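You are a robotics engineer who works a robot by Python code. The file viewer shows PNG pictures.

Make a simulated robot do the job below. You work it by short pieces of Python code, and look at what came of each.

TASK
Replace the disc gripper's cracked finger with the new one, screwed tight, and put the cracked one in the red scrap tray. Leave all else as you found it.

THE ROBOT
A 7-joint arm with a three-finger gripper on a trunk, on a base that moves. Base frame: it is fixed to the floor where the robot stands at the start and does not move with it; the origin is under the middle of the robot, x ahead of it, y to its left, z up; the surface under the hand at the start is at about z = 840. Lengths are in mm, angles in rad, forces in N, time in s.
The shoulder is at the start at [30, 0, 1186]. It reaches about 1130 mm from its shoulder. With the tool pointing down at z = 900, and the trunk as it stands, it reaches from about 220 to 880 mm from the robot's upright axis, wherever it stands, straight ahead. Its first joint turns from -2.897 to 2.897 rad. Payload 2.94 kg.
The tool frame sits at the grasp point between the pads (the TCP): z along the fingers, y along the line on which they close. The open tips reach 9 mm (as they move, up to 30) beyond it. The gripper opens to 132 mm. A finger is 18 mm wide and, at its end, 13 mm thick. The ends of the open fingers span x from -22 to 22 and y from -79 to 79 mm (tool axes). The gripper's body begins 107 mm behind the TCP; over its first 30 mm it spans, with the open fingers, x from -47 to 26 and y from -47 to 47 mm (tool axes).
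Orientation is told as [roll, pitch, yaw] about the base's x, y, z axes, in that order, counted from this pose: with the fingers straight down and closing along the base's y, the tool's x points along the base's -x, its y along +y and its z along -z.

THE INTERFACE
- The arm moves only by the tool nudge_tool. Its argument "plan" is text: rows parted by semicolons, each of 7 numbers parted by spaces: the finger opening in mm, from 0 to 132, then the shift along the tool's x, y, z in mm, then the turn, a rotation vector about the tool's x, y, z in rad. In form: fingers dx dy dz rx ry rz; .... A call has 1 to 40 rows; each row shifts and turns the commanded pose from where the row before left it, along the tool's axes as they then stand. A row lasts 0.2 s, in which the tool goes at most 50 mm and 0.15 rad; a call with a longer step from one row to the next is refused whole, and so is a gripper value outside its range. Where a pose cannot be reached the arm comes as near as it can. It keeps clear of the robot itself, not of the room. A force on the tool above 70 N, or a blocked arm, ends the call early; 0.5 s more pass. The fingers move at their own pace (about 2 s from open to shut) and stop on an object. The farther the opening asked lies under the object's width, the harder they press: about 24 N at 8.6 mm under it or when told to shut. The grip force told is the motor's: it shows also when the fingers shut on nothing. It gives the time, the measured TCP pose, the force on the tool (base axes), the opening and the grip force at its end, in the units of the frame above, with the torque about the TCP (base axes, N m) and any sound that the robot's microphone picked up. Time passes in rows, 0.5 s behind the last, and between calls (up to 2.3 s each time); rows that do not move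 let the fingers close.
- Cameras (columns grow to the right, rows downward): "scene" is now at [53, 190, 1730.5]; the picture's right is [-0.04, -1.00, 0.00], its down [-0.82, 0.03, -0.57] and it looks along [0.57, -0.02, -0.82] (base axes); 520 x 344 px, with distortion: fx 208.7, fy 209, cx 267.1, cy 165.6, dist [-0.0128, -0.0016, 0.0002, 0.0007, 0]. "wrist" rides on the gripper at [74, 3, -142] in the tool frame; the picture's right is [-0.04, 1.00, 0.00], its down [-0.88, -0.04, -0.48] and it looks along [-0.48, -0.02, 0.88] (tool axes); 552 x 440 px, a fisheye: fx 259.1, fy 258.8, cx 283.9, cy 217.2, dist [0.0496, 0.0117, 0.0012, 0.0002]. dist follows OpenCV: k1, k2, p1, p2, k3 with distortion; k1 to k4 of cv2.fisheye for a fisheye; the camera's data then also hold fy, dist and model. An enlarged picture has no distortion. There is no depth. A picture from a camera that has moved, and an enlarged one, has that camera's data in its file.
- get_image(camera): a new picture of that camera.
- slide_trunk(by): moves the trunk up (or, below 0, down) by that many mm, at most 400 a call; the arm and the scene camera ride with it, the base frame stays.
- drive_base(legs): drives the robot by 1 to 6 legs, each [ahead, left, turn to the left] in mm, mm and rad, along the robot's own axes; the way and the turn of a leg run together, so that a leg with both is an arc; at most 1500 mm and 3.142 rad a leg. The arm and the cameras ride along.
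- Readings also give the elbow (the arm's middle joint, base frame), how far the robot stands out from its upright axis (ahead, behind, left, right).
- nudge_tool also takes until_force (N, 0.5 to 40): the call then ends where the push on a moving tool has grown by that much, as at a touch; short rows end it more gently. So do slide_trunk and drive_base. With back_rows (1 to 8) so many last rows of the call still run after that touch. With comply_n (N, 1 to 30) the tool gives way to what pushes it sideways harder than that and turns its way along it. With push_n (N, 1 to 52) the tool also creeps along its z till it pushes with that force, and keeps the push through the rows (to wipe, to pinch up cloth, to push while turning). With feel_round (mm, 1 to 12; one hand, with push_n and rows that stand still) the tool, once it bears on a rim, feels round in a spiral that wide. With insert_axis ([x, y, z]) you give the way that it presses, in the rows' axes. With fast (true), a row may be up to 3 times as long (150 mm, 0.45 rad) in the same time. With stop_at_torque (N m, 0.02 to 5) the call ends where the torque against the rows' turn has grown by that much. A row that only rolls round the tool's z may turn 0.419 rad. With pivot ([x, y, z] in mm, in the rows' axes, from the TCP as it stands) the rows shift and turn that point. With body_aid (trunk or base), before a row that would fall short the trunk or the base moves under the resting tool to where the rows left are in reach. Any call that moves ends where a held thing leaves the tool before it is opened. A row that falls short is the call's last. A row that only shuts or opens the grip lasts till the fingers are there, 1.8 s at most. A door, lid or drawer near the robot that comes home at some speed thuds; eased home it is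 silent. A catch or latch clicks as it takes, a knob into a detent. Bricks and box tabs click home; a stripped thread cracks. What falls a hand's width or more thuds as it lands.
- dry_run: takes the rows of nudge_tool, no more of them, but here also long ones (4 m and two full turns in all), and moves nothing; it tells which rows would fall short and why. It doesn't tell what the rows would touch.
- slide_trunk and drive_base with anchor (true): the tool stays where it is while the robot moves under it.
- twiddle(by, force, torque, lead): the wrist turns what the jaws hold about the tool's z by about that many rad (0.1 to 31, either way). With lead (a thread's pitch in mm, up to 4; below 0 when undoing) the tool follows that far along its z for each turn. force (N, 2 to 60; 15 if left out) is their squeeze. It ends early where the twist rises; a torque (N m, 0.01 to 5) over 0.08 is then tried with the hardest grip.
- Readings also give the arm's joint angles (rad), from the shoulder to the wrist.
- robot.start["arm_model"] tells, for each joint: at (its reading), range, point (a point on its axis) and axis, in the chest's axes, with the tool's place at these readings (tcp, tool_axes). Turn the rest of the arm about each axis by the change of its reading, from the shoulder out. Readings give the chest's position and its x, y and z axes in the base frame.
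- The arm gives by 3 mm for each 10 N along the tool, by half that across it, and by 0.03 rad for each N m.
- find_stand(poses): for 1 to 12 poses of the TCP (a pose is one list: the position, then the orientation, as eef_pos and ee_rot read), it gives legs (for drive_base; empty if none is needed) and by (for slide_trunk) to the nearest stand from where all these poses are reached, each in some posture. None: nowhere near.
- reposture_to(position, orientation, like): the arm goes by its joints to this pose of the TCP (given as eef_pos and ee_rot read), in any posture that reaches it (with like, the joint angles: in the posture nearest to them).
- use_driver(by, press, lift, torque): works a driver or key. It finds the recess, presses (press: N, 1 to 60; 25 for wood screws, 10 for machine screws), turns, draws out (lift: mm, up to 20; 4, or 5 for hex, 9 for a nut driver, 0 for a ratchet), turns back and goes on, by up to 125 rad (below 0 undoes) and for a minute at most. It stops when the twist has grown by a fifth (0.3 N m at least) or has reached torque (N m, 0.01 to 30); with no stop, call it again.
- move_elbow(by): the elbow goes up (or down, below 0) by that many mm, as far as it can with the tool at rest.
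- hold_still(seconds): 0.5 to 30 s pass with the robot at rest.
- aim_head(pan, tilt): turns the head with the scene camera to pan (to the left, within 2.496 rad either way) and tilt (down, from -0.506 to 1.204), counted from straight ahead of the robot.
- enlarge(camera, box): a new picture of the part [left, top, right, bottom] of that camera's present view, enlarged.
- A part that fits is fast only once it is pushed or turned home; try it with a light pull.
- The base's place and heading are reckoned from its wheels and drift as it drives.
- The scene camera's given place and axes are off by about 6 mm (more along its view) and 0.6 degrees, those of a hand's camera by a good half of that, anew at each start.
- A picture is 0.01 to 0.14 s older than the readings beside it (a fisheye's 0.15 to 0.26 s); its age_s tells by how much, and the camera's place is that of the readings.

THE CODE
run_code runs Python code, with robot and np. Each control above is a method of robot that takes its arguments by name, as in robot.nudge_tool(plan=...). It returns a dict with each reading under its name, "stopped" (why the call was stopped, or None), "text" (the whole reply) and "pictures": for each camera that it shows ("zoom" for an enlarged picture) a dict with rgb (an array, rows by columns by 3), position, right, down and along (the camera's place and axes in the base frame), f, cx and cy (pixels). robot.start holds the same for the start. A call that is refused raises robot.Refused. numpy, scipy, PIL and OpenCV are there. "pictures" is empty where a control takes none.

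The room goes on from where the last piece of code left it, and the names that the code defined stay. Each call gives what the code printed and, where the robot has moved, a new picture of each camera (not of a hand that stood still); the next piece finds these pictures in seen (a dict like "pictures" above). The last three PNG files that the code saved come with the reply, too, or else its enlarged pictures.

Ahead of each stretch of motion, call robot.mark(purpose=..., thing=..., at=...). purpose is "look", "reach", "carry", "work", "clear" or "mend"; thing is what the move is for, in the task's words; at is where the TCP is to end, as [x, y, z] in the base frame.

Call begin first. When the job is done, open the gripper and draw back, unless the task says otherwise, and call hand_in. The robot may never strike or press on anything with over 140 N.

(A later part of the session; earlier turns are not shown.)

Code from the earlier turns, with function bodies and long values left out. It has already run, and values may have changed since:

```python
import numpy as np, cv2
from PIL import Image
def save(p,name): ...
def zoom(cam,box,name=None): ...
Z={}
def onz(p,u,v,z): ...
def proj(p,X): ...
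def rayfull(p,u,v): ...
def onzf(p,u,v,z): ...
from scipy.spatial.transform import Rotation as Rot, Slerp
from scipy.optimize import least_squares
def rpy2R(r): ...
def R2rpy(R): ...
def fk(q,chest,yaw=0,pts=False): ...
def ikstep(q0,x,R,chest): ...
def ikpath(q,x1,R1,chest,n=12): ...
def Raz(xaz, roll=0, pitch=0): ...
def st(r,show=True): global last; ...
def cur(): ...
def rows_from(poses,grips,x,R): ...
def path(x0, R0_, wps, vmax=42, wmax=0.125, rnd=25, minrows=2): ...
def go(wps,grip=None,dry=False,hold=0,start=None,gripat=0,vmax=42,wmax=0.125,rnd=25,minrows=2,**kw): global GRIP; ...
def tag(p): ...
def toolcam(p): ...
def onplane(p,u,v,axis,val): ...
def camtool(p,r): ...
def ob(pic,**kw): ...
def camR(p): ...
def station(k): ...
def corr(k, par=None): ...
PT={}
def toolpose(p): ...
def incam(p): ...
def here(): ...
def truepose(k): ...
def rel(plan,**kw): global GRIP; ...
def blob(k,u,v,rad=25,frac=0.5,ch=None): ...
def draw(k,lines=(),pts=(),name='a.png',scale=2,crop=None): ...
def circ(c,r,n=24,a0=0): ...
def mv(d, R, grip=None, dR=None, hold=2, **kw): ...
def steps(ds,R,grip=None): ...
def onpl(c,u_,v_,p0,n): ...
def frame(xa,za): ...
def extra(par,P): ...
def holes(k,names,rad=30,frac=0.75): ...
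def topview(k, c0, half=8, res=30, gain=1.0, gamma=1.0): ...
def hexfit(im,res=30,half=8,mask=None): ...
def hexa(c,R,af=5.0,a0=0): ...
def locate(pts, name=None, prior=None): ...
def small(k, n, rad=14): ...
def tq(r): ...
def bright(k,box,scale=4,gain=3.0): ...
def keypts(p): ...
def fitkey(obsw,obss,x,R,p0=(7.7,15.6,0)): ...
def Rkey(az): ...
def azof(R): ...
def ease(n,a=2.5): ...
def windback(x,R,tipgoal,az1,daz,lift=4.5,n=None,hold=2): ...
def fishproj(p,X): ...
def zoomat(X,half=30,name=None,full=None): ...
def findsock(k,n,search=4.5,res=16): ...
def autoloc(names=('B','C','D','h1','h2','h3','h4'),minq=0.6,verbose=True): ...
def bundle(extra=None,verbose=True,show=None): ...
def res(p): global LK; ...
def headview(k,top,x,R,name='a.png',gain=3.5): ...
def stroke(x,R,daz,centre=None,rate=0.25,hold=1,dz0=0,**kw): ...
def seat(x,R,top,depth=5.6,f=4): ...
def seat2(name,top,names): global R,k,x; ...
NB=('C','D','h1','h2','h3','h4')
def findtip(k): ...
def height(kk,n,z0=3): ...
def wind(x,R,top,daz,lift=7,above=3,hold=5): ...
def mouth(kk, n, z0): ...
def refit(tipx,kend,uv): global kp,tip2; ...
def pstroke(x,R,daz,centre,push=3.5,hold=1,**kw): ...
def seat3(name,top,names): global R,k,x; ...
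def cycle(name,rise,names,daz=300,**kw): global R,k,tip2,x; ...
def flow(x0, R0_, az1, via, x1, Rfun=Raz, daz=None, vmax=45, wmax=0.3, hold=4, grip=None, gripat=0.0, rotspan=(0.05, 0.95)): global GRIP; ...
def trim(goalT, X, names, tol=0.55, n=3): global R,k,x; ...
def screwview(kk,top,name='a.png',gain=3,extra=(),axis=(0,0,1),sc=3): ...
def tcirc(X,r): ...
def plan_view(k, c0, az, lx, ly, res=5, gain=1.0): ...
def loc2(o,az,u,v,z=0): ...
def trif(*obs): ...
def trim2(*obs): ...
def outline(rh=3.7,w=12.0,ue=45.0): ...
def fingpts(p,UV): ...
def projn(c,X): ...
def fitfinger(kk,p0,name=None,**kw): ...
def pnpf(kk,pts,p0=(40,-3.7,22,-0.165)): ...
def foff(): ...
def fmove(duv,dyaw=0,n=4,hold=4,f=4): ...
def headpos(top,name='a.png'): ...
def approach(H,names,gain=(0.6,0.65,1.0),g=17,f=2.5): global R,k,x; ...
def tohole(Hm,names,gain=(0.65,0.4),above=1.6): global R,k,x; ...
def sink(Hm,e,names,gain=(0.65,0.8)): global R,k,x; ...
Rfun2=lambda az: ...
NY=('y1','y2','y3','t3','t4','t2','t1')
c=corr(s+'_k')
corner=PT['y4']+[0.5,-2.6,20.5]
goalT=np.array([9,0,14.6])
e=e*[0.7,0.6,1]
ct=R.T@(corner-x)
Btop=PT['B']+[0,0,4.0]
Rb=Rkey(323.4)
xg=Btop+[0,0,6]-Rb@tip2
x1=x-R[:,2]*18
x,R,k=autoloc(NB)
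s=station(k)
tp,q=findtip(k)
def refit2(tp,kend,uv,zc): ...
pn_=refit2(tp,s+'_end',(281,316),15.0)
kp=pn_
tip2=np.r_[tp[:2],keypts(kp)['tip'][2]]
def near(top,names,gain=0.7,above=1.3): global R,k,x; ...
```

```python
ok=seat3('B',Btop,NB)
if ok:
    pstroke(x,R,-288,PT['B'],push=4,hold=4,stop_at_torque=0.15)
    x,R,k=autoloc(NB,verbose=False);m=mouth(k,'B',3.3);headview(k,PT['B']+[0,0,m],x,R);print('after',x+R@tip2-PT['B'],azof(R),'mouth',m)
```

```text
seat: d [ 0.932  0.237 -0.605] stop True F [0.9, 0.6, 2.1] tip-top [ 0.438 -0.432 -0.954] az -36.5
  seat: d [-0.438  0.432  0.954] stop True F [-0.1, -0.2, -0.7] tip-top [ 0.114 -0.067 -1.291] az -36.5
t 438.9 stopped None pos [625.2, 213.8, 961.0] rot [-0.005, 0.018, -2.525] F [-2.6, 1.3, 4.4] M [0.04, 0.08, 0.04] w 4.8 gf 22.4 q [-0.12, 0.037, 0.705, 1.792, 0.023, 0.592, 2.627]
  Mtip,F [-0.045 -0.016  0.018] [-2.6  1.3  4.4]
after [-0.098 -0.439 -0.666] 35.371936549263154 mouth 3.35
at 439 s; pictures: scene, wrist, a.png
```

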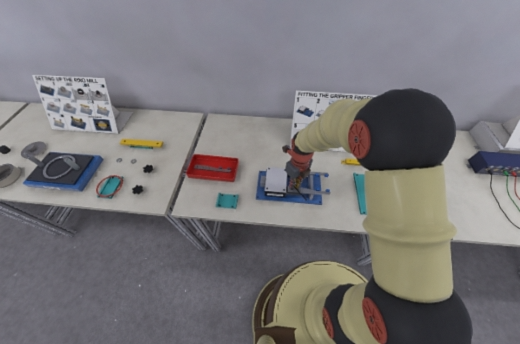

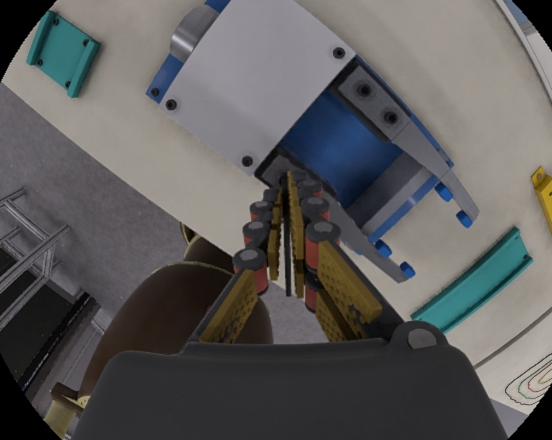

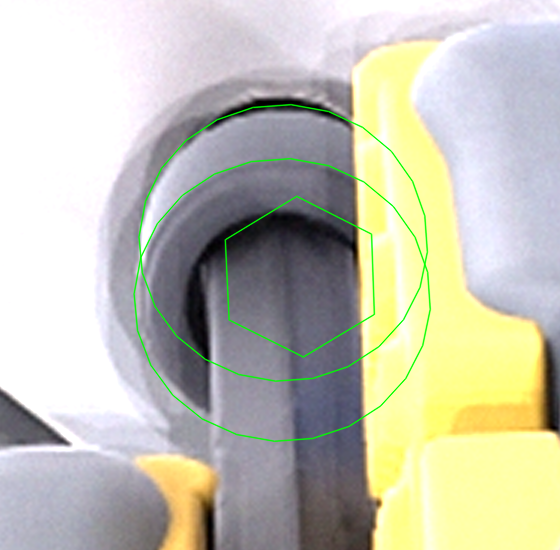

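```python
def wind(x,R,top,daz,lift=7,above=3,hold=5):
    t0=x+R@tip2;P=[(x+[0,0,lift*.4],R),(x+[0,0,lift*.85],R)]
    goal=top+[0,0,above];n=int(abs(np.radians(daz))/0.36)+4;az0=azof(R);tilt=Rot.from_matrix(R@Rkey(az0).T).as_rotvec()
    for s in ease(n,4):
        Rs=Rot.from_rotvec(tilt*(1-s)).as_matrix()@Rkey(az0+daz*s);t=t0+[0,0,lift]+(goal-t0-[0,0,lift])*s
        P.append((t-Rs@tip2,Rs))
    P+=[P[-1]]*hold
    return st(robot.nudge_tool(plan=rows_from(P,[0]*len(P),x,R),fast=True),show=False)
def seat3(name,top,names):
    global x,R,k
    for attempt in range(4):
        d=top-(x+R@tip2);h=-d[2];g=0.8
        if attempt==0 and h>1:
            ds=[[d[0]*.6*g,d[1]*.6*g,-(h-1)*.5],[d[0]*.4*g,d[1]*.4*g,-(h-1)*.5]]+[[0,0,-1.2]]*5
        else:
            ds=[[d[0]*.6*g,d[1]*.6*g,0.3],[d[0]*.4*g,d[1]*.4*g,0]]+[[0,0,-(5+h)/5]]*5
        r=st(robot.nudge_tool(plan=steps(ds,R,0),until_force=3),show=False)
        x,R,k=autoloc(names,verbose=False);t=x+R@tip2;print('  seat: d',d,'stop',bool(r['stopped']),'F',r['contact_force'],'tip-top',t-top,'az',round(azof(R),1))
        if t[2]<top[2]-0.8 and np.linalg.norm((t-top)[:2])<0.9: return True
    return False
def cyc(name,rise,names,daz=-300,wdaz=300):
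    global x,R,k,tip2
    top=PT[name]+[0,0,rise]
    wind(x,R,top,wdaz,lift=7.5,above=3.5,hold=5)
    x,R,k=autoloc(names,verbose=False);tp,q=findtip(k);print('  tip',tp,q)
    if q>5: tip2=np.r_[tp[:2],tip2[2]]
    a=headview(k,top,x,R,None,gain=2.8)
    if not seat3(name,top,names): Image.fromarray(a).save('a.png');return None,None
    r=pstroke(x,R,daz,PT[name],push=4,hold=3,stop_at_torque=0.15)
    x,R,k=autoloc(names,verbose=False);m=mouth(k,name,rise+daz/360);b=headview(k,PT[name]+[0,0,m],x,R,None,gain=2.8);print('  after',x+R@tip2-PT[name],azof(R),'mouth',m)
    Image.fromarray(np.hstack([a[:480],b[:480]])).save('a.png')
    return m,r['stopped']
m=3.3
for i in range(3):
    m2,stp=cyc('B',m,NB)
    if m2 is None or stp: break
    m=m-0.83
```

```text
tip [ 7.642 -0.451 48.197] 14.1
  seat: d [-0.648 -0.484 -2.328] stop True F [-0.8, 0.4, -0.2] tip-top [ 0.679  0.466 -0.775] az -24.2
  seat: d [-0.679 -0.466  0.775] stop False F [1.0, -0.3, 2.0] tip-top [-0.057  0.125 -3.362] az -24.3
t 455.7 stopped None pos [626.0, 213.4, 959.2] rot [-0.006, 0.015, -2.521] F [-1.2, 0.7, 5.4] M [0.06, 0.01, -0.01] w 4.8 gf 22.7 q [-0.119, 0.054, 0.679, 1.806, 0.026, 0.588, 2.618]
  Mtip,F [-0.003 -0.013 -0.021] [-1.2  0.7  5.4]
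  after [-0.124 -0.133 -1.302] 35.57943947492056 mouth 2.72
  tip [ 7.64  -0.4   48.197] 12.4
  seat: d [-0.912 -0.316 -1.677] stop True F [0.6, 1.1, 1.6] tip-top [-0.115 -0.761 -0.577] az -24.5
  seat: d [0.115 0.761 0.577] stop True F [0.7, -0.3, -0.2] tip-top [-0.191  0.054 -1.837] az -24.5
t 472.8 stopped None pos [625.3, 214.3, 962.6] rot [-0.005, 0.012, -2.525] F [0.1, 0.3, 3.8] M [0.07, 0.03, -0.05] w 4.8 gf 22.6 q [-0.12, 0.061, 0.661, 1.819, 0.021, 0.59, 2.627]
  Mtip,F [ 0.036  0.059 -0.051] [0.1 0.3 3.8]
  after [-0.073 -0.206  0.605] 35.44535739457544 mouth 1.89
  tip [ 7.693 -0.397 48.197] 14.7
  seat: d [ 0.151  0.068 -3.078] stop True F [0.4, -0.6, -0.7] tip-top [ 0.649 -0.043 -0.351] az -24.1
  seat: d [-0.649  0.043  0.351] stop True F [-0.4, 0.4, -0.4] tip-top [ 0.067 -0.622 -0.026] az -24.0
  seat: d [-0.067  0.622  0.026] stop True F [0.1, -0.3, 0.3] tip-top [-0.267  1.159  0.159] az -24.1
  seat: d [ 0.267 -1.159 -0.159] stop True F [0.6, 0.1, -0.7] tip-top [-1.397  0.205  0.233] az -24.0
at 484 s; pictures: scene, wrist, a.png
```

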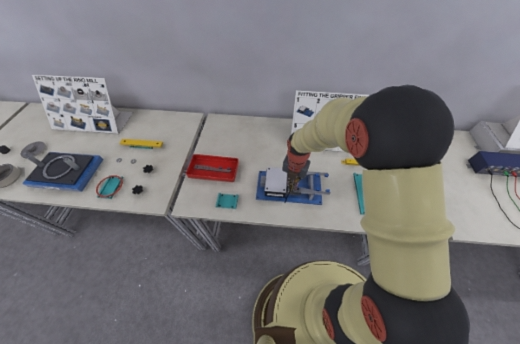

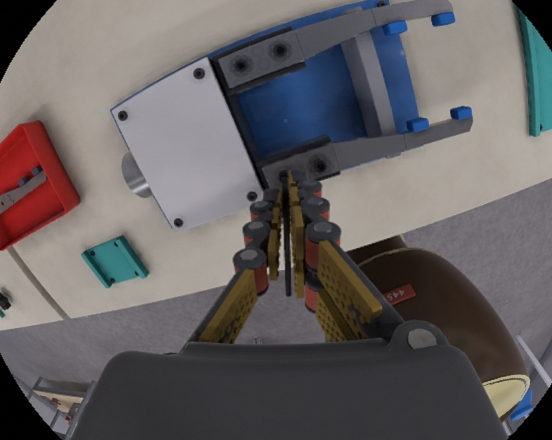

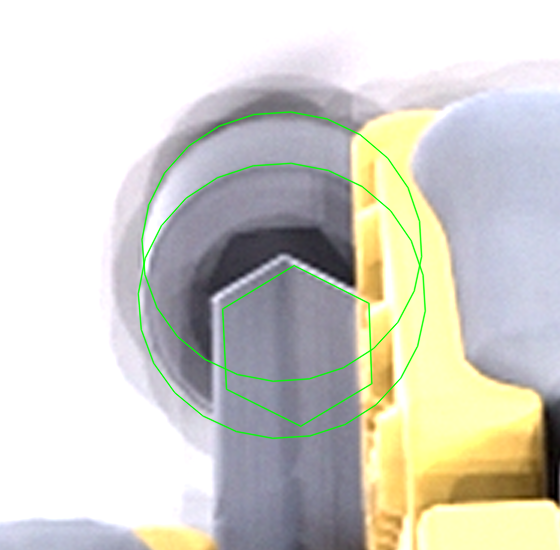

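```python
def turnpush(daz,centre,push=7,rate=0.03,hold=2,**kw):
    t0=x+R@tip2;c0=np.array([centre[0],centre[1],t0[2]]);n=max(2,int(np.ceil(abs(np.radians(daz))/rate)));P=[]
    for s_ in np.arange(1,n+1)/n:
        Rs_=Rot.from_euler('z',daz*s_,degrees=True).as_matrix()@R;P.append((t0+(c0-t0)*min(1,3*s_)*0.7-Rs_@tip2,Rs_))
    P+=[P[-1]]*hold
    if push: kw['push_n']=push
    return st(robot.nudge_tool(plan=rows_from(P,[0]*len(P),x,R),**kw),show=False)
top=PT['B']+[0,0,1.64]
r=rel('0 0 0 -1 0 0 0');x=x+[0,0,0.8]
r=turnpush(-24,top,push=0,rate=0.1,hold=3)
x,R,k=autoloc(NB,verbose=False);print(x+R@tip2-top,azof(R));headview(k,top,x,R,gain=2.8);
```

```text
t 484.4 stopped None pos [623.0, 221.3, 965.3] rot [-0.001, 0.015, 2.719] F [0.0, -0.4, 0.5] M [-0.05, 0.0, 0.0] w 4.8 gf 22.5 q [-0.148, 0.052, 0.658, 1.829, -0.012, 0.585, -2.562]
[ 0.256 -0.219  1.609] -48.17669136106643
at 486 s; pictures: scene, wrist, a.png
```

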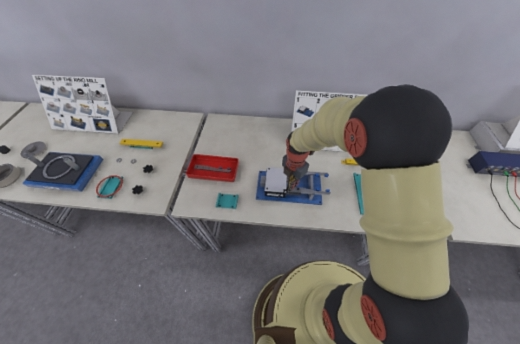

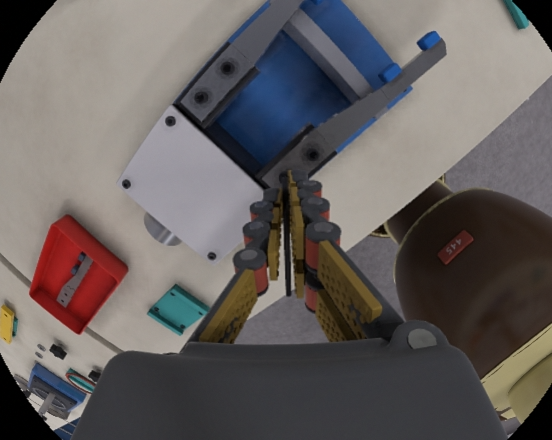

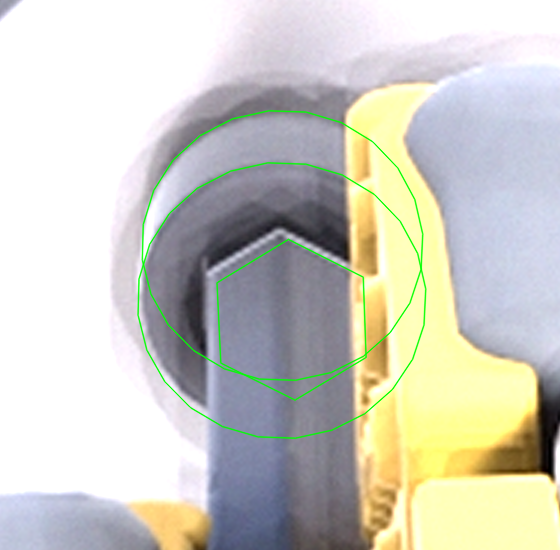

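```python
r=rel('0 0 0 1.2 0 0 0;0 0 0 1.2 0 0 0;0 0 0 1.2 0 0 0',until_force=3)
r=turnpush(-9,top,push=6,rate=0.02,hold=3)
x,R,k=autoloc(NB,verbose=False);print(x+R@tip2-top,azof(R),last['contact_force']);headview(k,top,x,R,gain=2.8);
```

```text
t 487.0 stopped None pos [626.0, 224.8, 961.6] rot [-0.004, 0.017, 2.301] F [-1.3, 0.3, 1.7] M [0.01, 0.0, 0.01] w 4.8 gf 21.9 q [-0.155, 0.063, 0.658, 1.817, -0.019, 0.586, -2.129]
[ 0.296  0.198 -3.99 ] -56.931385361074085 [-0.7, 1.1, 5.1]
at 489 s; pictures: scene, wrist, a.png
```

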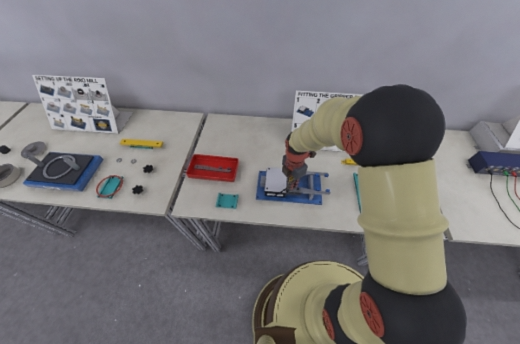

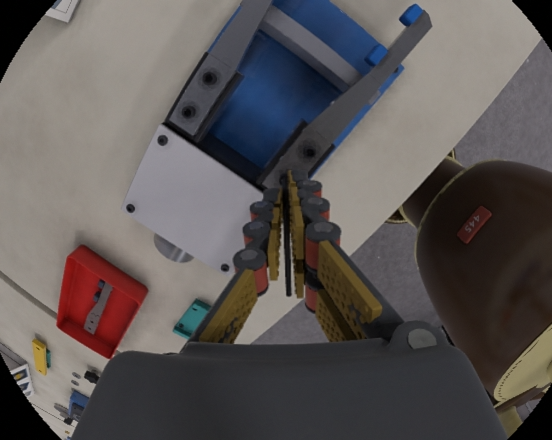

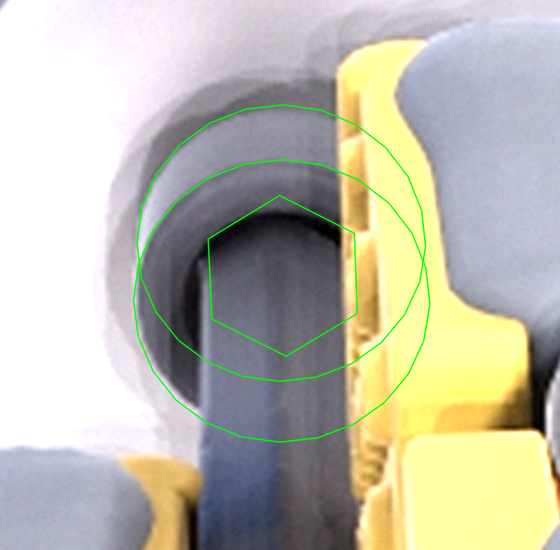

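```python
def cyc(name,rise,names,daz=-300,wdaz=304):
    global x,R,k,tip2
    top=PT[name]+[0,0,rise]
    if wdaz: wind(x,R,top,wdaz,lift=7.5,above=3.5,hold=5)
    x,R,k=autoloc(names,verbose=False);tp,q=findtip(k);print('  tip',tp,q)
    if q>5: tip2=np.r_[tp[:2],tip2[2]]
    a=headview(k,top,x,R,None,gain=2.8)
    if not seat3(name,top,names): Image.fromarray(a).save('a.png');return None,None
    az0=azof(R)%360
    for j in range(3):
        if (x+R@tip2-top)[2]<-3.0: break
        turnpush(-7,top,push=6,rate=0.025,hold=3);x,R,k=autoloc(names,verbose=False);print('  push',x+R@tip2-top,azof(R))
    else:
        if (x+R@tip2-top)[2]>-3.0: Image.fromarray(a).save('a.png');return None,None
    az1=azof(R)%360;goal=max(az0+daz,28 if name=='B' else 24)
    r=pstroke(x,R,goal-az1,PT[name],push=6,hold=3,stop_at_torque=0.15)
    x,R,k=autoloc(names,verbose=False);turned=(az0-azof(R))%360;m=mouth(k,name,rise-turned/360);b=headview(k,PT[name]+[0,0,m],x,R,None,gain=2.8);print('  after',x+R@tip2-PT[name],azof(R),'mouth',m,'turned',turned)
    Image.fromarray(np.hstack([a[:480],b[:480]])).save('a.png')
    return rise-turned/360,r['stopped']
r=pstroke(x,R,30-azof(R)%360,PT['B'],push=6,hold=3,stop_at_torque=0.15)
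x,R,k=autoloc(NB,verbose=False);print('after',x+R@tip2-PT['B'],azof(R),mouth(k,'B',0.9))
if not r['stopped']:
    m,stp=cyc('B',0.88,NB,daz=-304);print(m,stp)
```

```text
t 497.0 stopped None pos [623.9, 212.5, 959.0] rot [-0.007, 0.017, -2.618] F [-1.9, 1.8, 6.6] M [0.02, 0.03, 0.0] w 4.8 gf 22.9 q [-0.119, 0.072, 0.654, 1.826, 0.026, 0.574, 2.714]
  Mtip,F [-0.099 -0.015 -0.022] [-1.9  1.8  6.6]
after [-0.231 -0.551 -3.011] 30.06893597399216 1.1
  tip [ 8.017 -0.486 48.197] 11.7
  seat: d [ 0.312  1.131 -1.803] stop True F [-0.1, -0.1, -0.2] tip-top [ 0.418  0.396 -1.072] az -26.3
  push [ 0.242  0.381 -4.223] -33.19909077013259
t 513.8 stopped None pos [624.3, 213.8, 957.2] rot [-0.003, 0.014, -2.625] F [-3.7, 3.2, 4.3] M [0.15, 0.14, 0.04] w 5.1 gf 22.2 q [-0.122, 0.073, 0.656, 1.826, 0.016, 0.574, 2.731]
  Mtip,F [-0.025 -0.007 -0.001] [-3.7  3.2  4.3]
  after [-0.508 -0.888 -4.245] 29.714051290454744 mouth 0.09 turned 304.0001382296141
0.03555517158440524 None
at 514 s; pictures: scene, wrist, a.png
```

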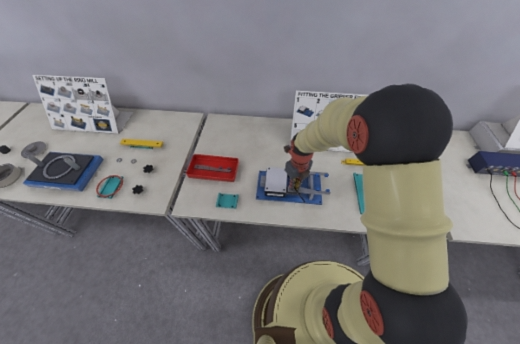

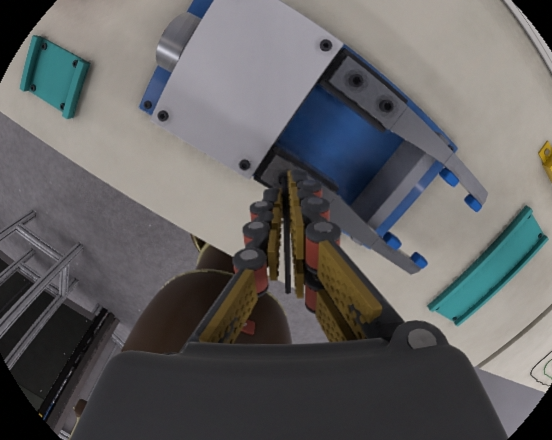

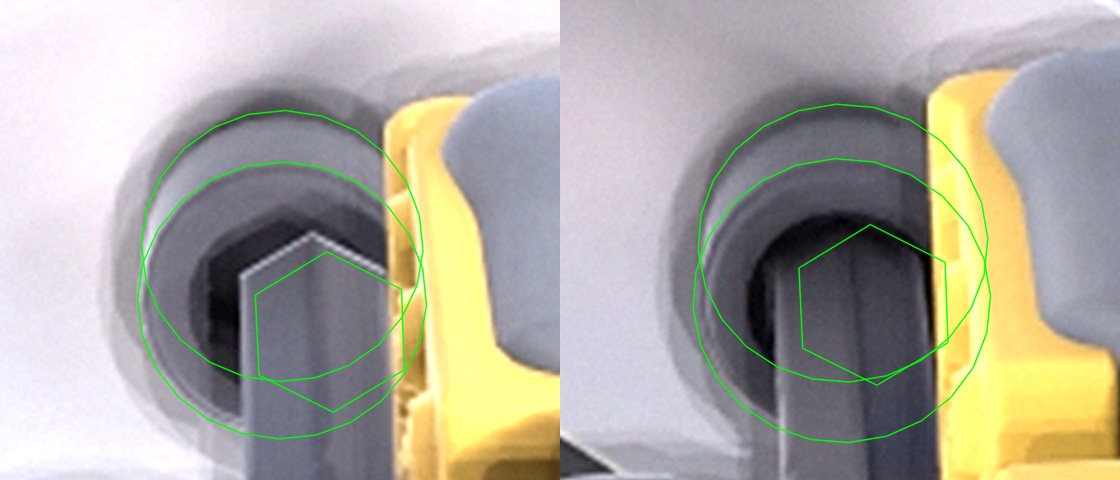

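```python
NALL=('C','D','h1','h2','h3','h4','p1','p2')
top=PT['B']+[0,0,0.05]
wind(x,R,top,184,lift=7.5,above=3.5,hold=5)
x,R,k=autoloc(NALL,minq=0.8);tp,q=findtip(k);print('tip',tp,q)
if q>5: tip2=np.r_[tp[:2],tip2[2]]
headview(k,top,x,R,gain=2.8);print(x+R@tip2-top,azof(R))
```

```text
[('C', 0.91, -0.5, 1.3), ('D', 0.92, -0.5, 1.2), ('h1', 0.65, -0.7, 2.2), ('h2', 0.96, 0.2, 0.8), ('h3', 0.4, -4.5, 4.1), ('h4', 0.46, 3.2, 2.5), ('p1', 0.97, 0.2, 1.5), ('p2', 0.99, 0.7, 1.5)]
loc w145 [-0.494 -1.032  0.645] [-1.319 -1.287  0.513] res mm [0.14 0.11 0.09 0.18 0.61]
tip [ 8.71  -0.509 48.197] 15.4
[ 0.839 -0.47   1.605] -146.65156606900914
at 518 s; pictures: scene, wrist, a.png
```

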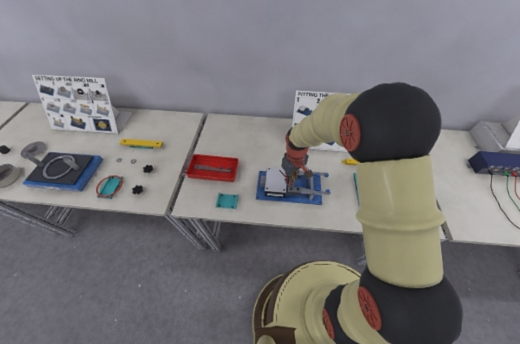

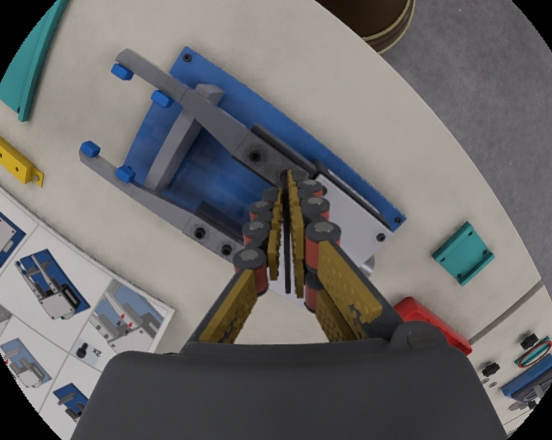

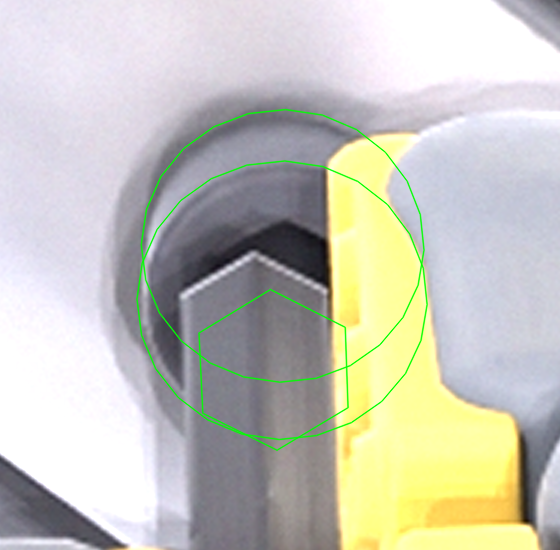

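```python
def findend():
    p=zoom('wrist',[258,262,318,322]);Z['w300_end']=p;g=p['rgb'].astype(np.float32);col=cv2.GaussianBlur(g,(0,0),1.2)[:,276:286].mean(1)
    gr=np.linalg.norm(col[4:]-col[:-4],axis=1);v=150+np.argmax(gr[150:400])+2+1.5;return (281,v)
def refit3():
    global kp,tip2
    tp,q=findtip(k);uv=findend();zc=kp[1]
    for it in range(3):
        pn_=refit2(tp,'w300_end',uv,zc);zc=15.0-9*(pn_[2]+0.014)
    print('end',uv,'key',pn_,np.degrees(pn_[2]),q)
    if q>5 and abs(pn_[2]-kp[2])<0.08: kp=pn_;t=keypts(kp)['tip'];tip2=np.array([t[0],tp[1],t[2]])
    print(tip2)
refit3();save(Z['w300_end'],'b.png')
_auto=autoloc
def autoloc(names=NB,minq=0.78,verbose=True): return _auto(names,minq,verbose)
ok=seat3('B',top,NALL)
if ok:
    for j in range(3):
        if (x+R@tip2-top)[2]<-3.0: break
        turnpush(-6,top,push=6,rate=0.025,hold=3,stop_at_torque=0.12);x,R,k=autoloc(NALL,verbose=False);print('  push',x+R@tip2-top,azof(R),tq(last),last['stopped'])
    if (x+R@tip2-top)[2]<-3.0:
        r=turnpush(-80,top,push=6,rate=0.05,hold=0,stop_at_torque=0.12);print(r['stopped'],r['ee_rot'],tq(r),r['grip_width'])
        r=st(robot.hold_still(seconds=0.6));print(tq(r))
        x,R,k=autoloc(NALL,verbose=False);print(x+R@tip2-top,azof(R));headview(k,PT['B'],x,R,gain=2.8)
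```

```text
end (281, np.float64(286.5)) key [ 7.607 14.515  0.04 ] 2.311435677496958 15.4
[ 8.946 -0.509 47.688]
  seat: d [-0.647  0.594 -2.117] stop True F [0.8, 0.2, -0.9] tip-top [ 0.121 -0.11  -3.358] az -146.2
stopped in row 10: the torque grew by the amount asked; the commanded pose is now the measured one [-0.008, 0.008, 0.127] (array([ 0.057, -0.001,  0.025]), array([-0.4, -0.6, -0.9])) 4.9
t 524.0 stopped None pos [639.6, 219.5, 956.3] rot [-0.009, 0.005, 0.128] F [0.6, 0.9, -1.3] M [0.03, -0.06, 0.04] w 4.9 gf 22.1 q [-0.141, 0.108, 0.648, 1.773, -0.014, 0.614, 0.024]
(array([-0.016, -0.02 ,  0.047]), array([ 0.6,  0.9, -1.3]))
[ 0.152 -0.573 -4.509] -172.69453741612122
at 524 s; pictures: scene, wrist, b.png, a.png
```

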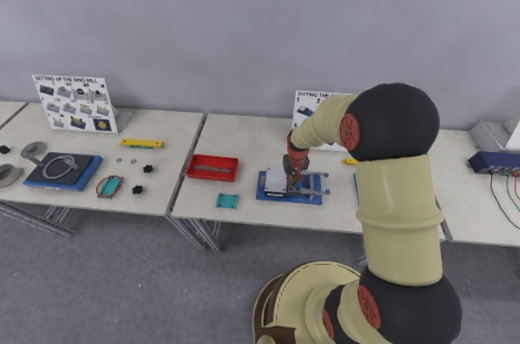

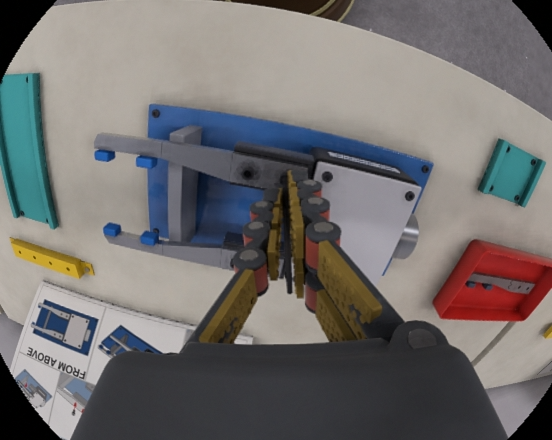

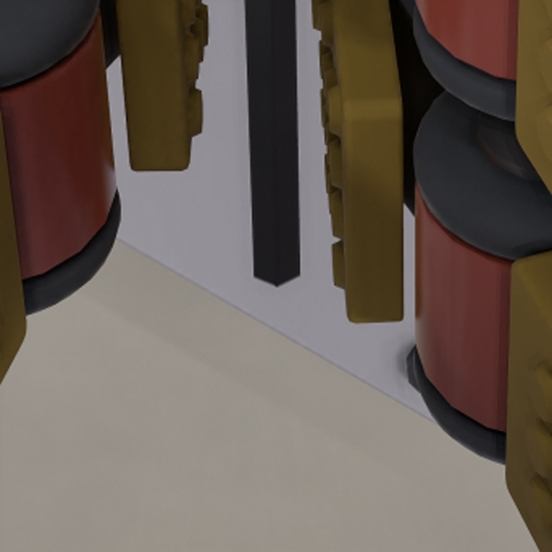

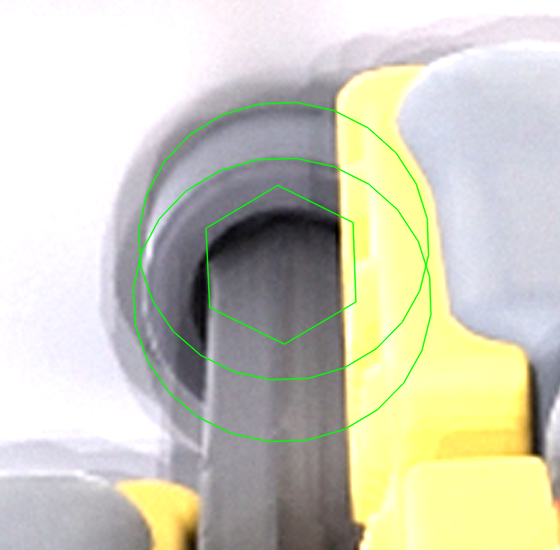

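```python
def tighten(goal=0.45,step=0.035,nmax=10):
    out=[];peak=0
    r=st(robot.nudge_tool(plan='0 0 0 0.8 0 0 0;0 0 0 0.8 0 0 0'),show=False)
    ax=keypts(kp)['sz']
    for i in range(nmax):
        w=ax*step/2
        r=st(robot.nudge_tool(plan=';'.join(['0 0 0 0 %.5f %.5f %.5f'%tuple(w)]*2+['0 0 0 0 0 0 0']*3),pivot=list(map(float,tip2))),show=False)
        Mt,F=tq(r);print(i,'yaw',r['ee_rot'][2],'Mtip',Mt,'F',F,'w',r['grip_width'],r['grasp_force'],r['stopped'],[l for l in r['text'].split('\n') if 'sound' in l or 'hear' in l])
        peak=max(peak,Mt[2])
        if Mt[2]>=goal or r['grip_width']>7.0 or (peak>0.25 and Mt[2]<0.6*peak) or np.linalg.norm(F)>18: break
    return Mt[2]
tighten(0.45)
x,R,k=autoloc(NALL,verbose=False);print(x+R@tip2-top,azof(R));headview(k,PT['B'],x,R,gain=2.8);p=zoom('wrist',[235,160,345,310],'b.png')
```

```text
0 yaw 0.097 Mtip [ 0.083 -0.105  0.149] F [-2.9 -0.7  5. ] w 4.9 22.8 None []
1 yaw 0.063 Mtip [ 0.012 -0.113  0.147] F [-3.7  0.1  4. ] w 4.9 23.0 None []
2 yaw 0.029 Mtip [-0.007 -0.122  0.16 ] F [-2.2 -0.3  6.3] w 4.9 22.5 None []
3 yaw -0.004 Mtip [ 0.039 -0.214  0.194] F [-2.  -0.9  5.2] w 4.9 22.7 None []
4 yaw -0.04 Mtip [-0.046 -0.173  0.205] F [-2.1  2.5  4.7] w 4.9 22.7 None []
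5 yaw -0.075 Mtip [-0.042 -0.179  0.205] F [-2.5  2.6  4.4] w 4.9 23.0 None []
6 yaw -0.104 Mtip [ 0.018 -0.17   0.215] F [-1.9  0.5  4.4] w 4.9 22.6 None []
7 yaw -0.138 Mtip [-0.067 -0.139  0.208] F [-1.2  3.1  3.6] w 4.9 22.7 None []
8 yaw -0.173 Mtip [-0.069 -0.169  0.265] F [-1.1  0.6  4.2] w 4.9 22.5 None []
9 yaw -0.213 Mtip [-0.039 -0.273  0.363] F [-4.4  0.4  5.8] w 4.9 23.3 None []
[-0.34  -0.898 -4.363] 167.85677870159415
at 535 s; pictures: scene, wrist, a.png, b.png
```

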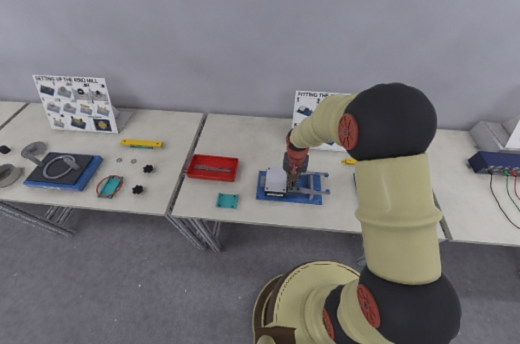

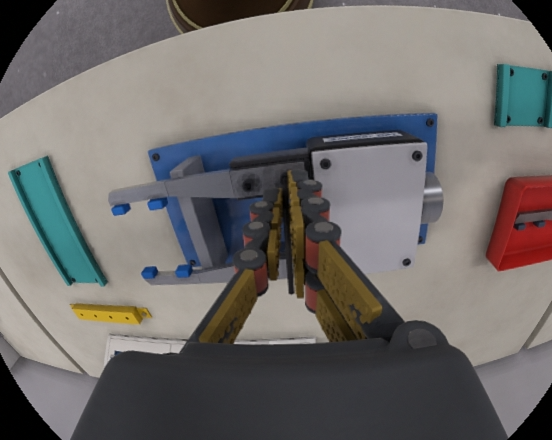

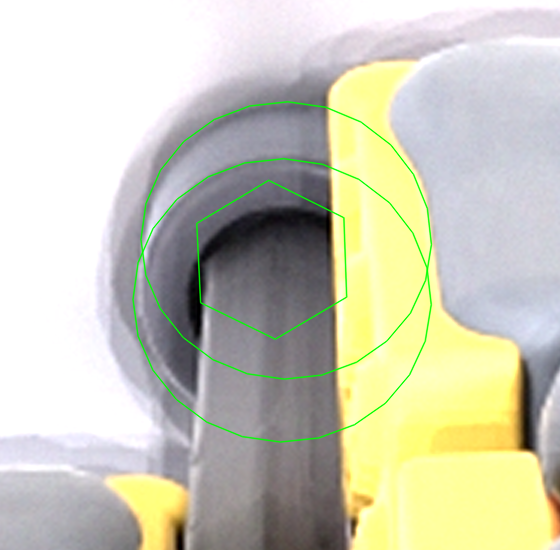

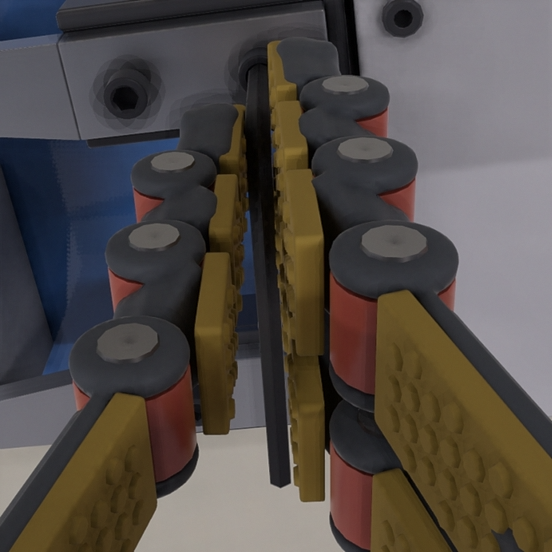

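```python
def tighten(goal=0.45,step=0.035,nmax=10,pre=True):
    out=[];peak=0
    if pre: r=st(robot.nudge_tool(plan='0 0 0 0.8 0 0 0;0 0 0 0.8 0 0 0'),show=False)
    ax=keypts(kp)['sz']
    for i in range(nmax):
        w=ax*step/2
        r=st(robot.nudge_tool(plan=';'.join(['0 0 0 0 %.5f %.5f %.5f'%tuple(w)]*2+['0 0 0 0 0 0 0']*3),pivot=list(map(float,tip2))),show=False)
        Mt,F=tq(r);print(i,'yaw',r['ee_rot'][2],'Mtip',Mt,'F',F,'w',r['grip_width'],r['grasp_force'],r['stopped'],[l for l in r['text'].split('\n') if 'sound' in l or 'hear' in l])
        peak=max(peak,Mt[2])
        if Mt[2]>=goal or r['grip_width']>6.6 or (peak>0.25 and Mt[2]<0.6*peak) or np.linalg.norm(F)>18: break
    return Mt[2]
tighten(0.6,step=0.025,nmax=5,pre=False)
x,R,k=autoloc(NALL,verbose=False);print(x+R@tip2-top,azof(R));headview(k,PT['B'],x,R,gain=2.8);p=zoom('wrist',[235,160,345,310],'b.png')
```

```text
0 yaw -0.234 Mtip [-0.179 -0.239  0.293] F [-2.3  3.9  4.4] w 4.9 22.2 None []
1 yaw -0.259 Mtip [-0.08  -0.287  0.297] F [-3.4  1.   5. ] w 4.9 22.6 None []
2 yaw -0.285 Mtip [-0.086 -0.276  0.292] F [-4.8  0.5  4.1] w 4.9 23.0 None []
3 yaw -0.31 Mtip [-0.089 -0.271  0.351] F [-4.1  0.5  6.2] w 4.9 22.6 None []
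4 yaw -0.336 Mtip [-0.12  -0.296  0.358] F [-4.7  2.6  4.6] w 4.9 22.4 None []
[-0.486 -0.439 -4.317] 160.94496088418364
at 541 s; pictures: scene, wrist, a.png, b.png
```

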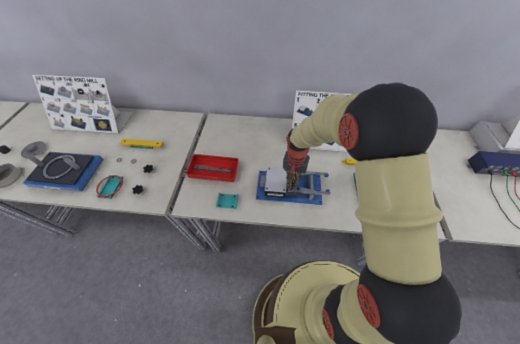

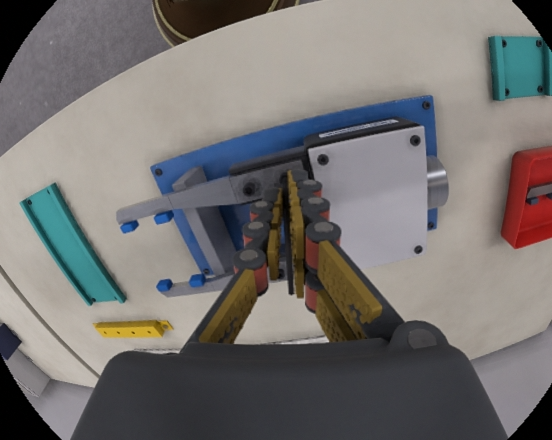

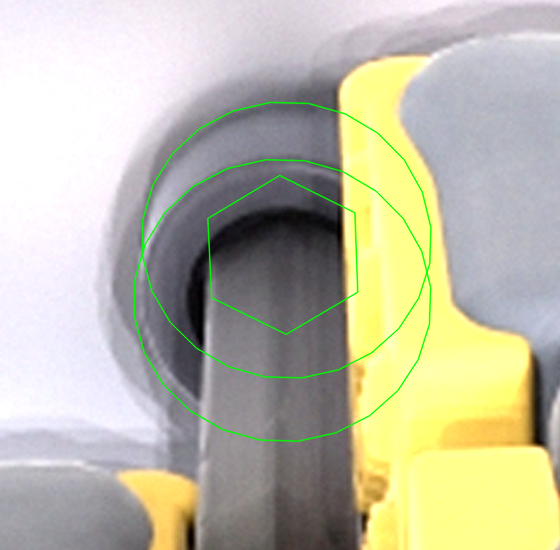

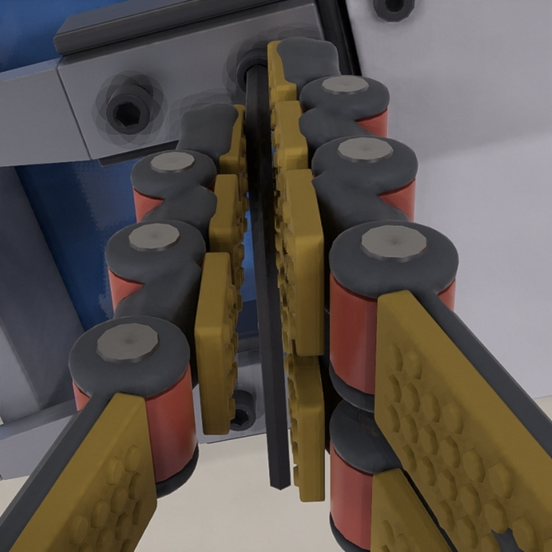

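```python
def tighten(goal=0.45,step=0.035,nmax=10,pre=True,give=0.08):
    out=[];peak=0;F=np.array(last['contact_force'])
    if pre: r=st(robot.nudge_tool(plan='0 0 0 0.8 0 0 0;0 0 0 0.8 0 0 0'),show=False)
    ax=keypts(kp)['sz']
    for i in range(nmax):
        w=ax*step/3;Ft=cur()[1].T@F;dd=np.r_[np.clip(Ft[:2]*give,-.4,.4),0]/3
        r=st(robot.nudge_tool(plan=';'.join(['0 %.3f %.3f %.3f %.5f %.5f %.5f'%(*dd,*w)]*3+['0 0 0 0 0 0 0']*4),pivot=list(map(float,tip2))),show=False)
        Mt,F=tq(r);print(i,'yaw',r['ee_rot'][2],'Mtip',Mt,'F',F,'w',r['grip_width'],r['grasp_force'],r['stopped'],[l for l in r['text'].split('\n') if 'sound' in l or 'hear' in l])
        peak=max(peak,Mt[2]);TQ.append((r['ee_rot'][2],Mt[2]))
        if Mt[2]>=goal or r['grip_width']>6.6 or (peak>0.25 and Mt[2]<0.7*peak) or np.linalg.norm(F)>18: break
    return Mt[2]
TQ=[]
tighten(0.56,step=0.09,nmax=6,pre=False)
x,R,k=autoloc(NALL,verbose=False);print(x+R@tip2-top,azof(R));headview(k,PT['B'],x,R,gain=2.8);p=zoom('wrist',[235,160,345,310],'b.png')
```

```text
0 yaw -0.422 Mtip [-0.173 -0.274  0.41 ] F [-4.5  4.3  4.5] w 4.9 22.5 None []
1 yaw -0.514 Mtip [-0.207 -0.298  0.444] F [-5.4  3.2  6. ] w 5.4 22.7 None []
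2 yaw -0.6 Mtip [-0.281 -0.274  0.506] F [-4.6  4.6  4.2] w 5.4 22.4 None []
3 yaw -0.686 Mtip [-0.181 -0.135  0.587] F [-1.6  0.2  3.7] w 5.4 22.9 None []
[-0.93  -0.67  -4.185] 140.66536010310185
at 547 s; pictures: scene, wrist, a.png, b.png
```

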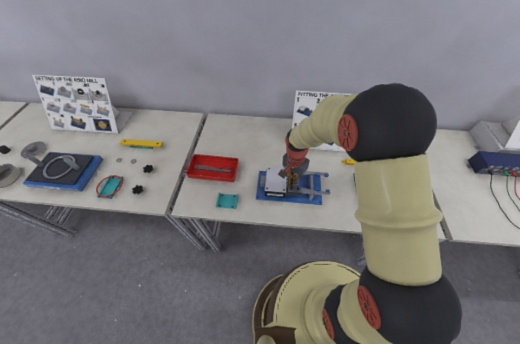

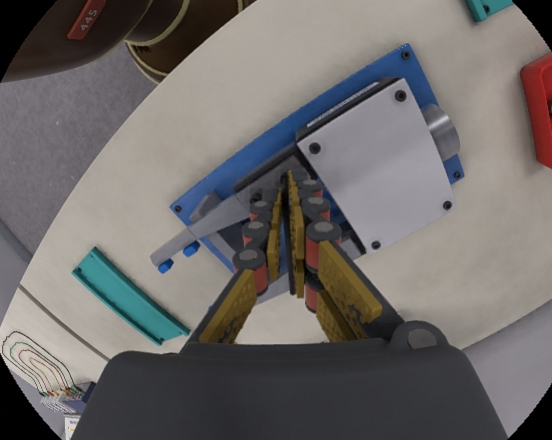

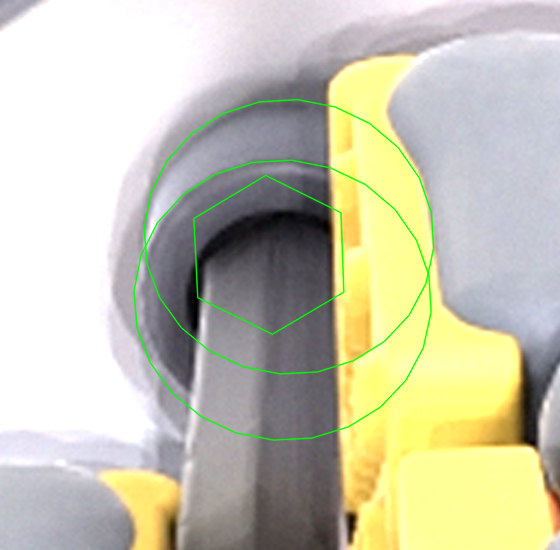

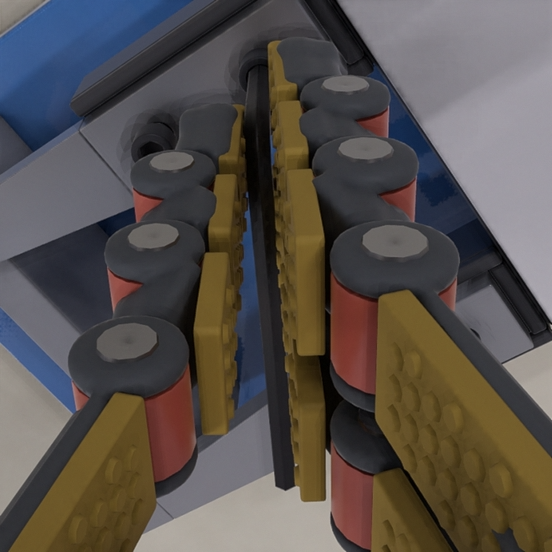

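```python
robot.mark(purpose='work',thing="new finger's outer screw",at=[638,216,957])
ax=keypts(kp)['sz']
def relax(a):
    w=-ax*a/3
    r=st(robot.nudge_tool(plan=';'.join(['0 0 0 0 %.5f %.5f %.5f'%tuple(w)]*3+['0 0 0 0 0 0 0']*3),pivot=list(map(float,tip2))),show=False)
    Mt,F=tq(r);print('yaw',r['ee_rot'][2],'Mtip',Mt,'F',F,'w',r['grip_width']);return Mt[2]
m=relax(0.09)
```

```text
yaw -0.614 Mtip [-0.024 -0.002  0.007] F [0.  0.9 3.9] w 5.0
at 548 s; pictures: scene, wrist
```

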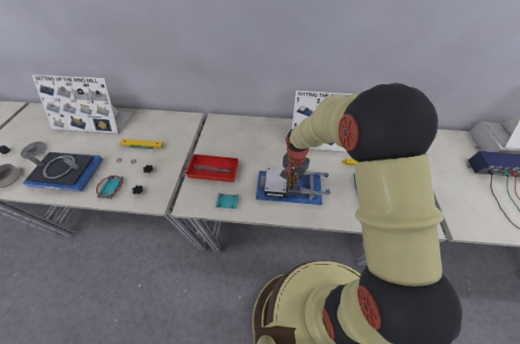

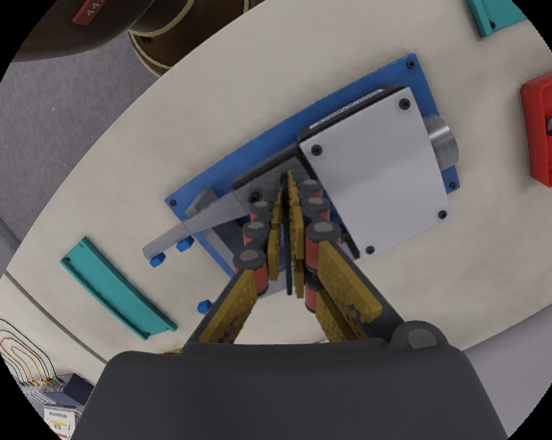

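```python
x,R,k=autoloc(NB,verbose=False);print(x+R@tip2-PT['B'],azof(R))
topA=PT['A']+[0,0,3.7]
robot.mark(purpose='reach',thing="new finger's inner screw",at=[622,193,969])
daz=321.5-azof(R)%360
r=wind(x,R,topA,daz,lift=12,above=4.5,hold=6);print(r['stopped'],r['contact_force'],r['grip_width'])
x,R,k=autoloc(NB,verbose=True);print(x+R@tip2-topA,azof(R)%360)
refit3()
print(x+R@tip2-topA)
a=headview(k,topA,x,R,'a.png',gain=2.8)
```

```text
[-0.759 -0.656 -3.758] 144.61961810837767
None [0.9, 0.2, -0.5] 5.0
[('C', 0.88, 0.5, 0.0), ('D', 0.89, 0.6, 0.0), ('h1', 0.95, 0.2, 0.3), ('h2', 0.92, 0.2, 0.5), ('h3', 0.99, 0.6, 0.3), ('h4', 0.98, 0.5, 0.5)]
loc w152 [-0.437  0.129 -0.655] [-0.088  0.077 -0.403] res mm [0.02 0.11 0.04 0.02 0.04 0.06]
[-0.154  0.245  3.002] 321.4117275540261
end (281, np.float64(296.5)) key [ 7.698 14.674  0.022] 1.2661330436947336 11.5
[ 8.432  0.085 47.866]
[-0.932  0.105  2.846]
at 552 s; pictures: scene, wrist, a.png
```

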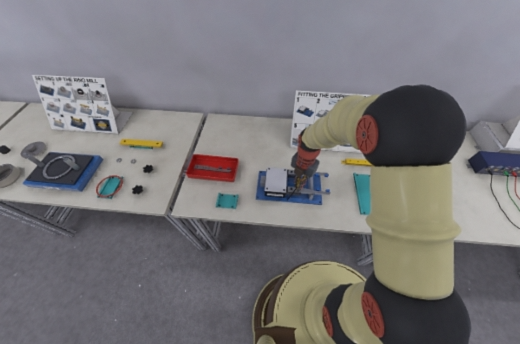

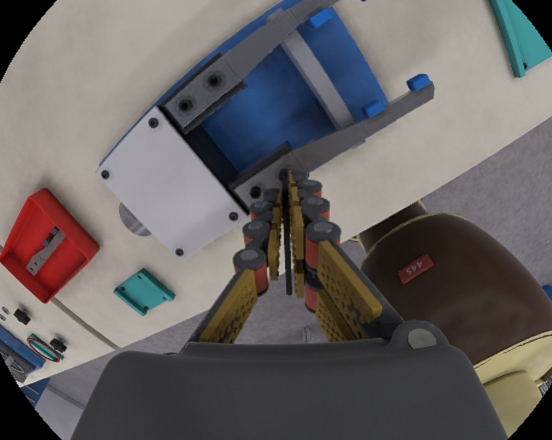

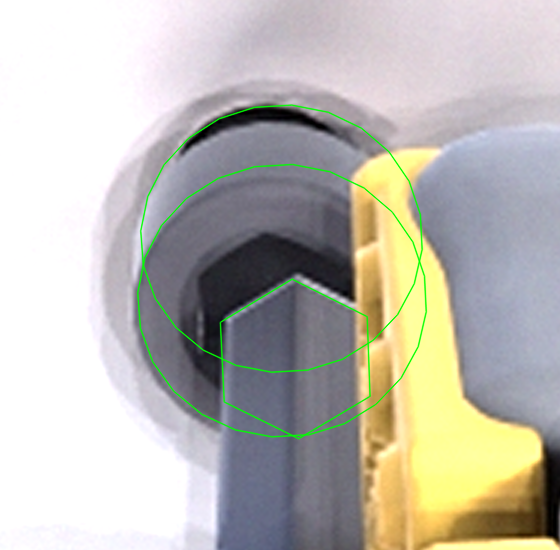

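```python
print(mouth(k,'A',4.0))
try: print(height(k,'A',4.0))
except Exception as e: print(e)
c=corr(k)
im=np.clip(cv2.resize(Z[k]['rgb'].astype(np.float32),None,fx=3,fy=3,interpolation=cv2.INTER_CUBIC)*2.8,0,255).astype(np.uint8)
u,v=(proj(c,topA)*3).astype(int)
out=[]
for rise in (4.0,5.0):
    out.append(headview(k,PT['A']+[0,0,rise],x,R,None,gain=2.8))
Image.fromarray(np.hstack(out)).save('a.png')
print(c['position']-PT['A'],proj(c,topA+[0,0,1])*3-proj(c,topA)*3)
```

```text
5.7
(array([0.19 , 0.221, 2.98 ]), 0.4957781136035919)
[ 57.134 -48.653 196.751] [ 0.096 10.654]
at 552 s; pictures: a.png
```

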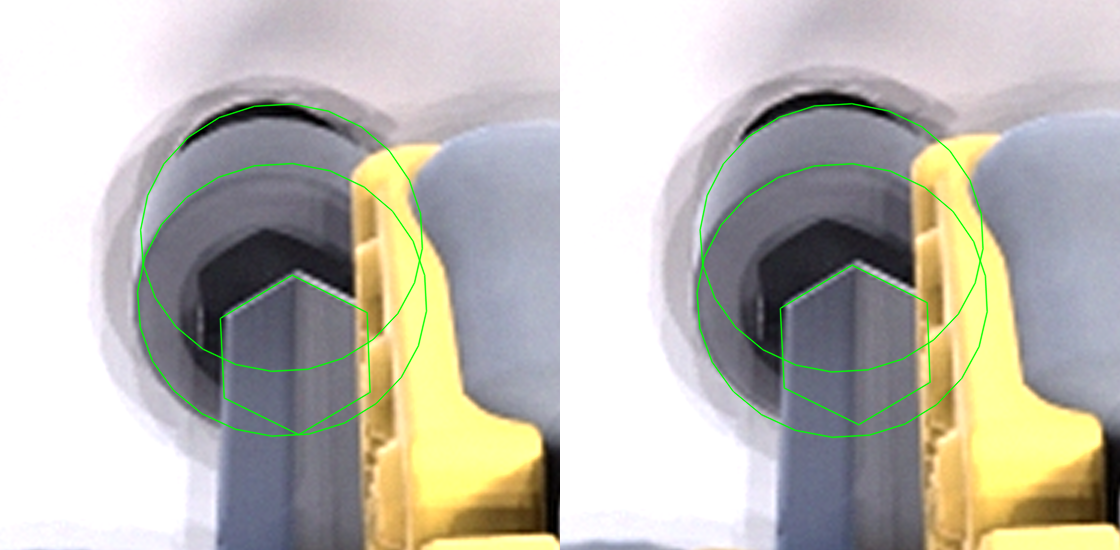

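```python
robot.mark(purpose='work',thing="new finger's inner screw",at=[621,193,962])
topA=PT['A']+[0.2,0.25,4.2]
ok=seat3('A',topA,NB);print(ok)
a=headview(k,topA,x,R,'a.png',gain=2.8)
```

```text
seat: d [ 1.132  0.145 -2.346] stop True F [0.5, -0.8, -0.4] tip-top [-0.539  0.563 -1.661] az -38.3
True
at 554 s; pictures: scene, wrist, a.png
```

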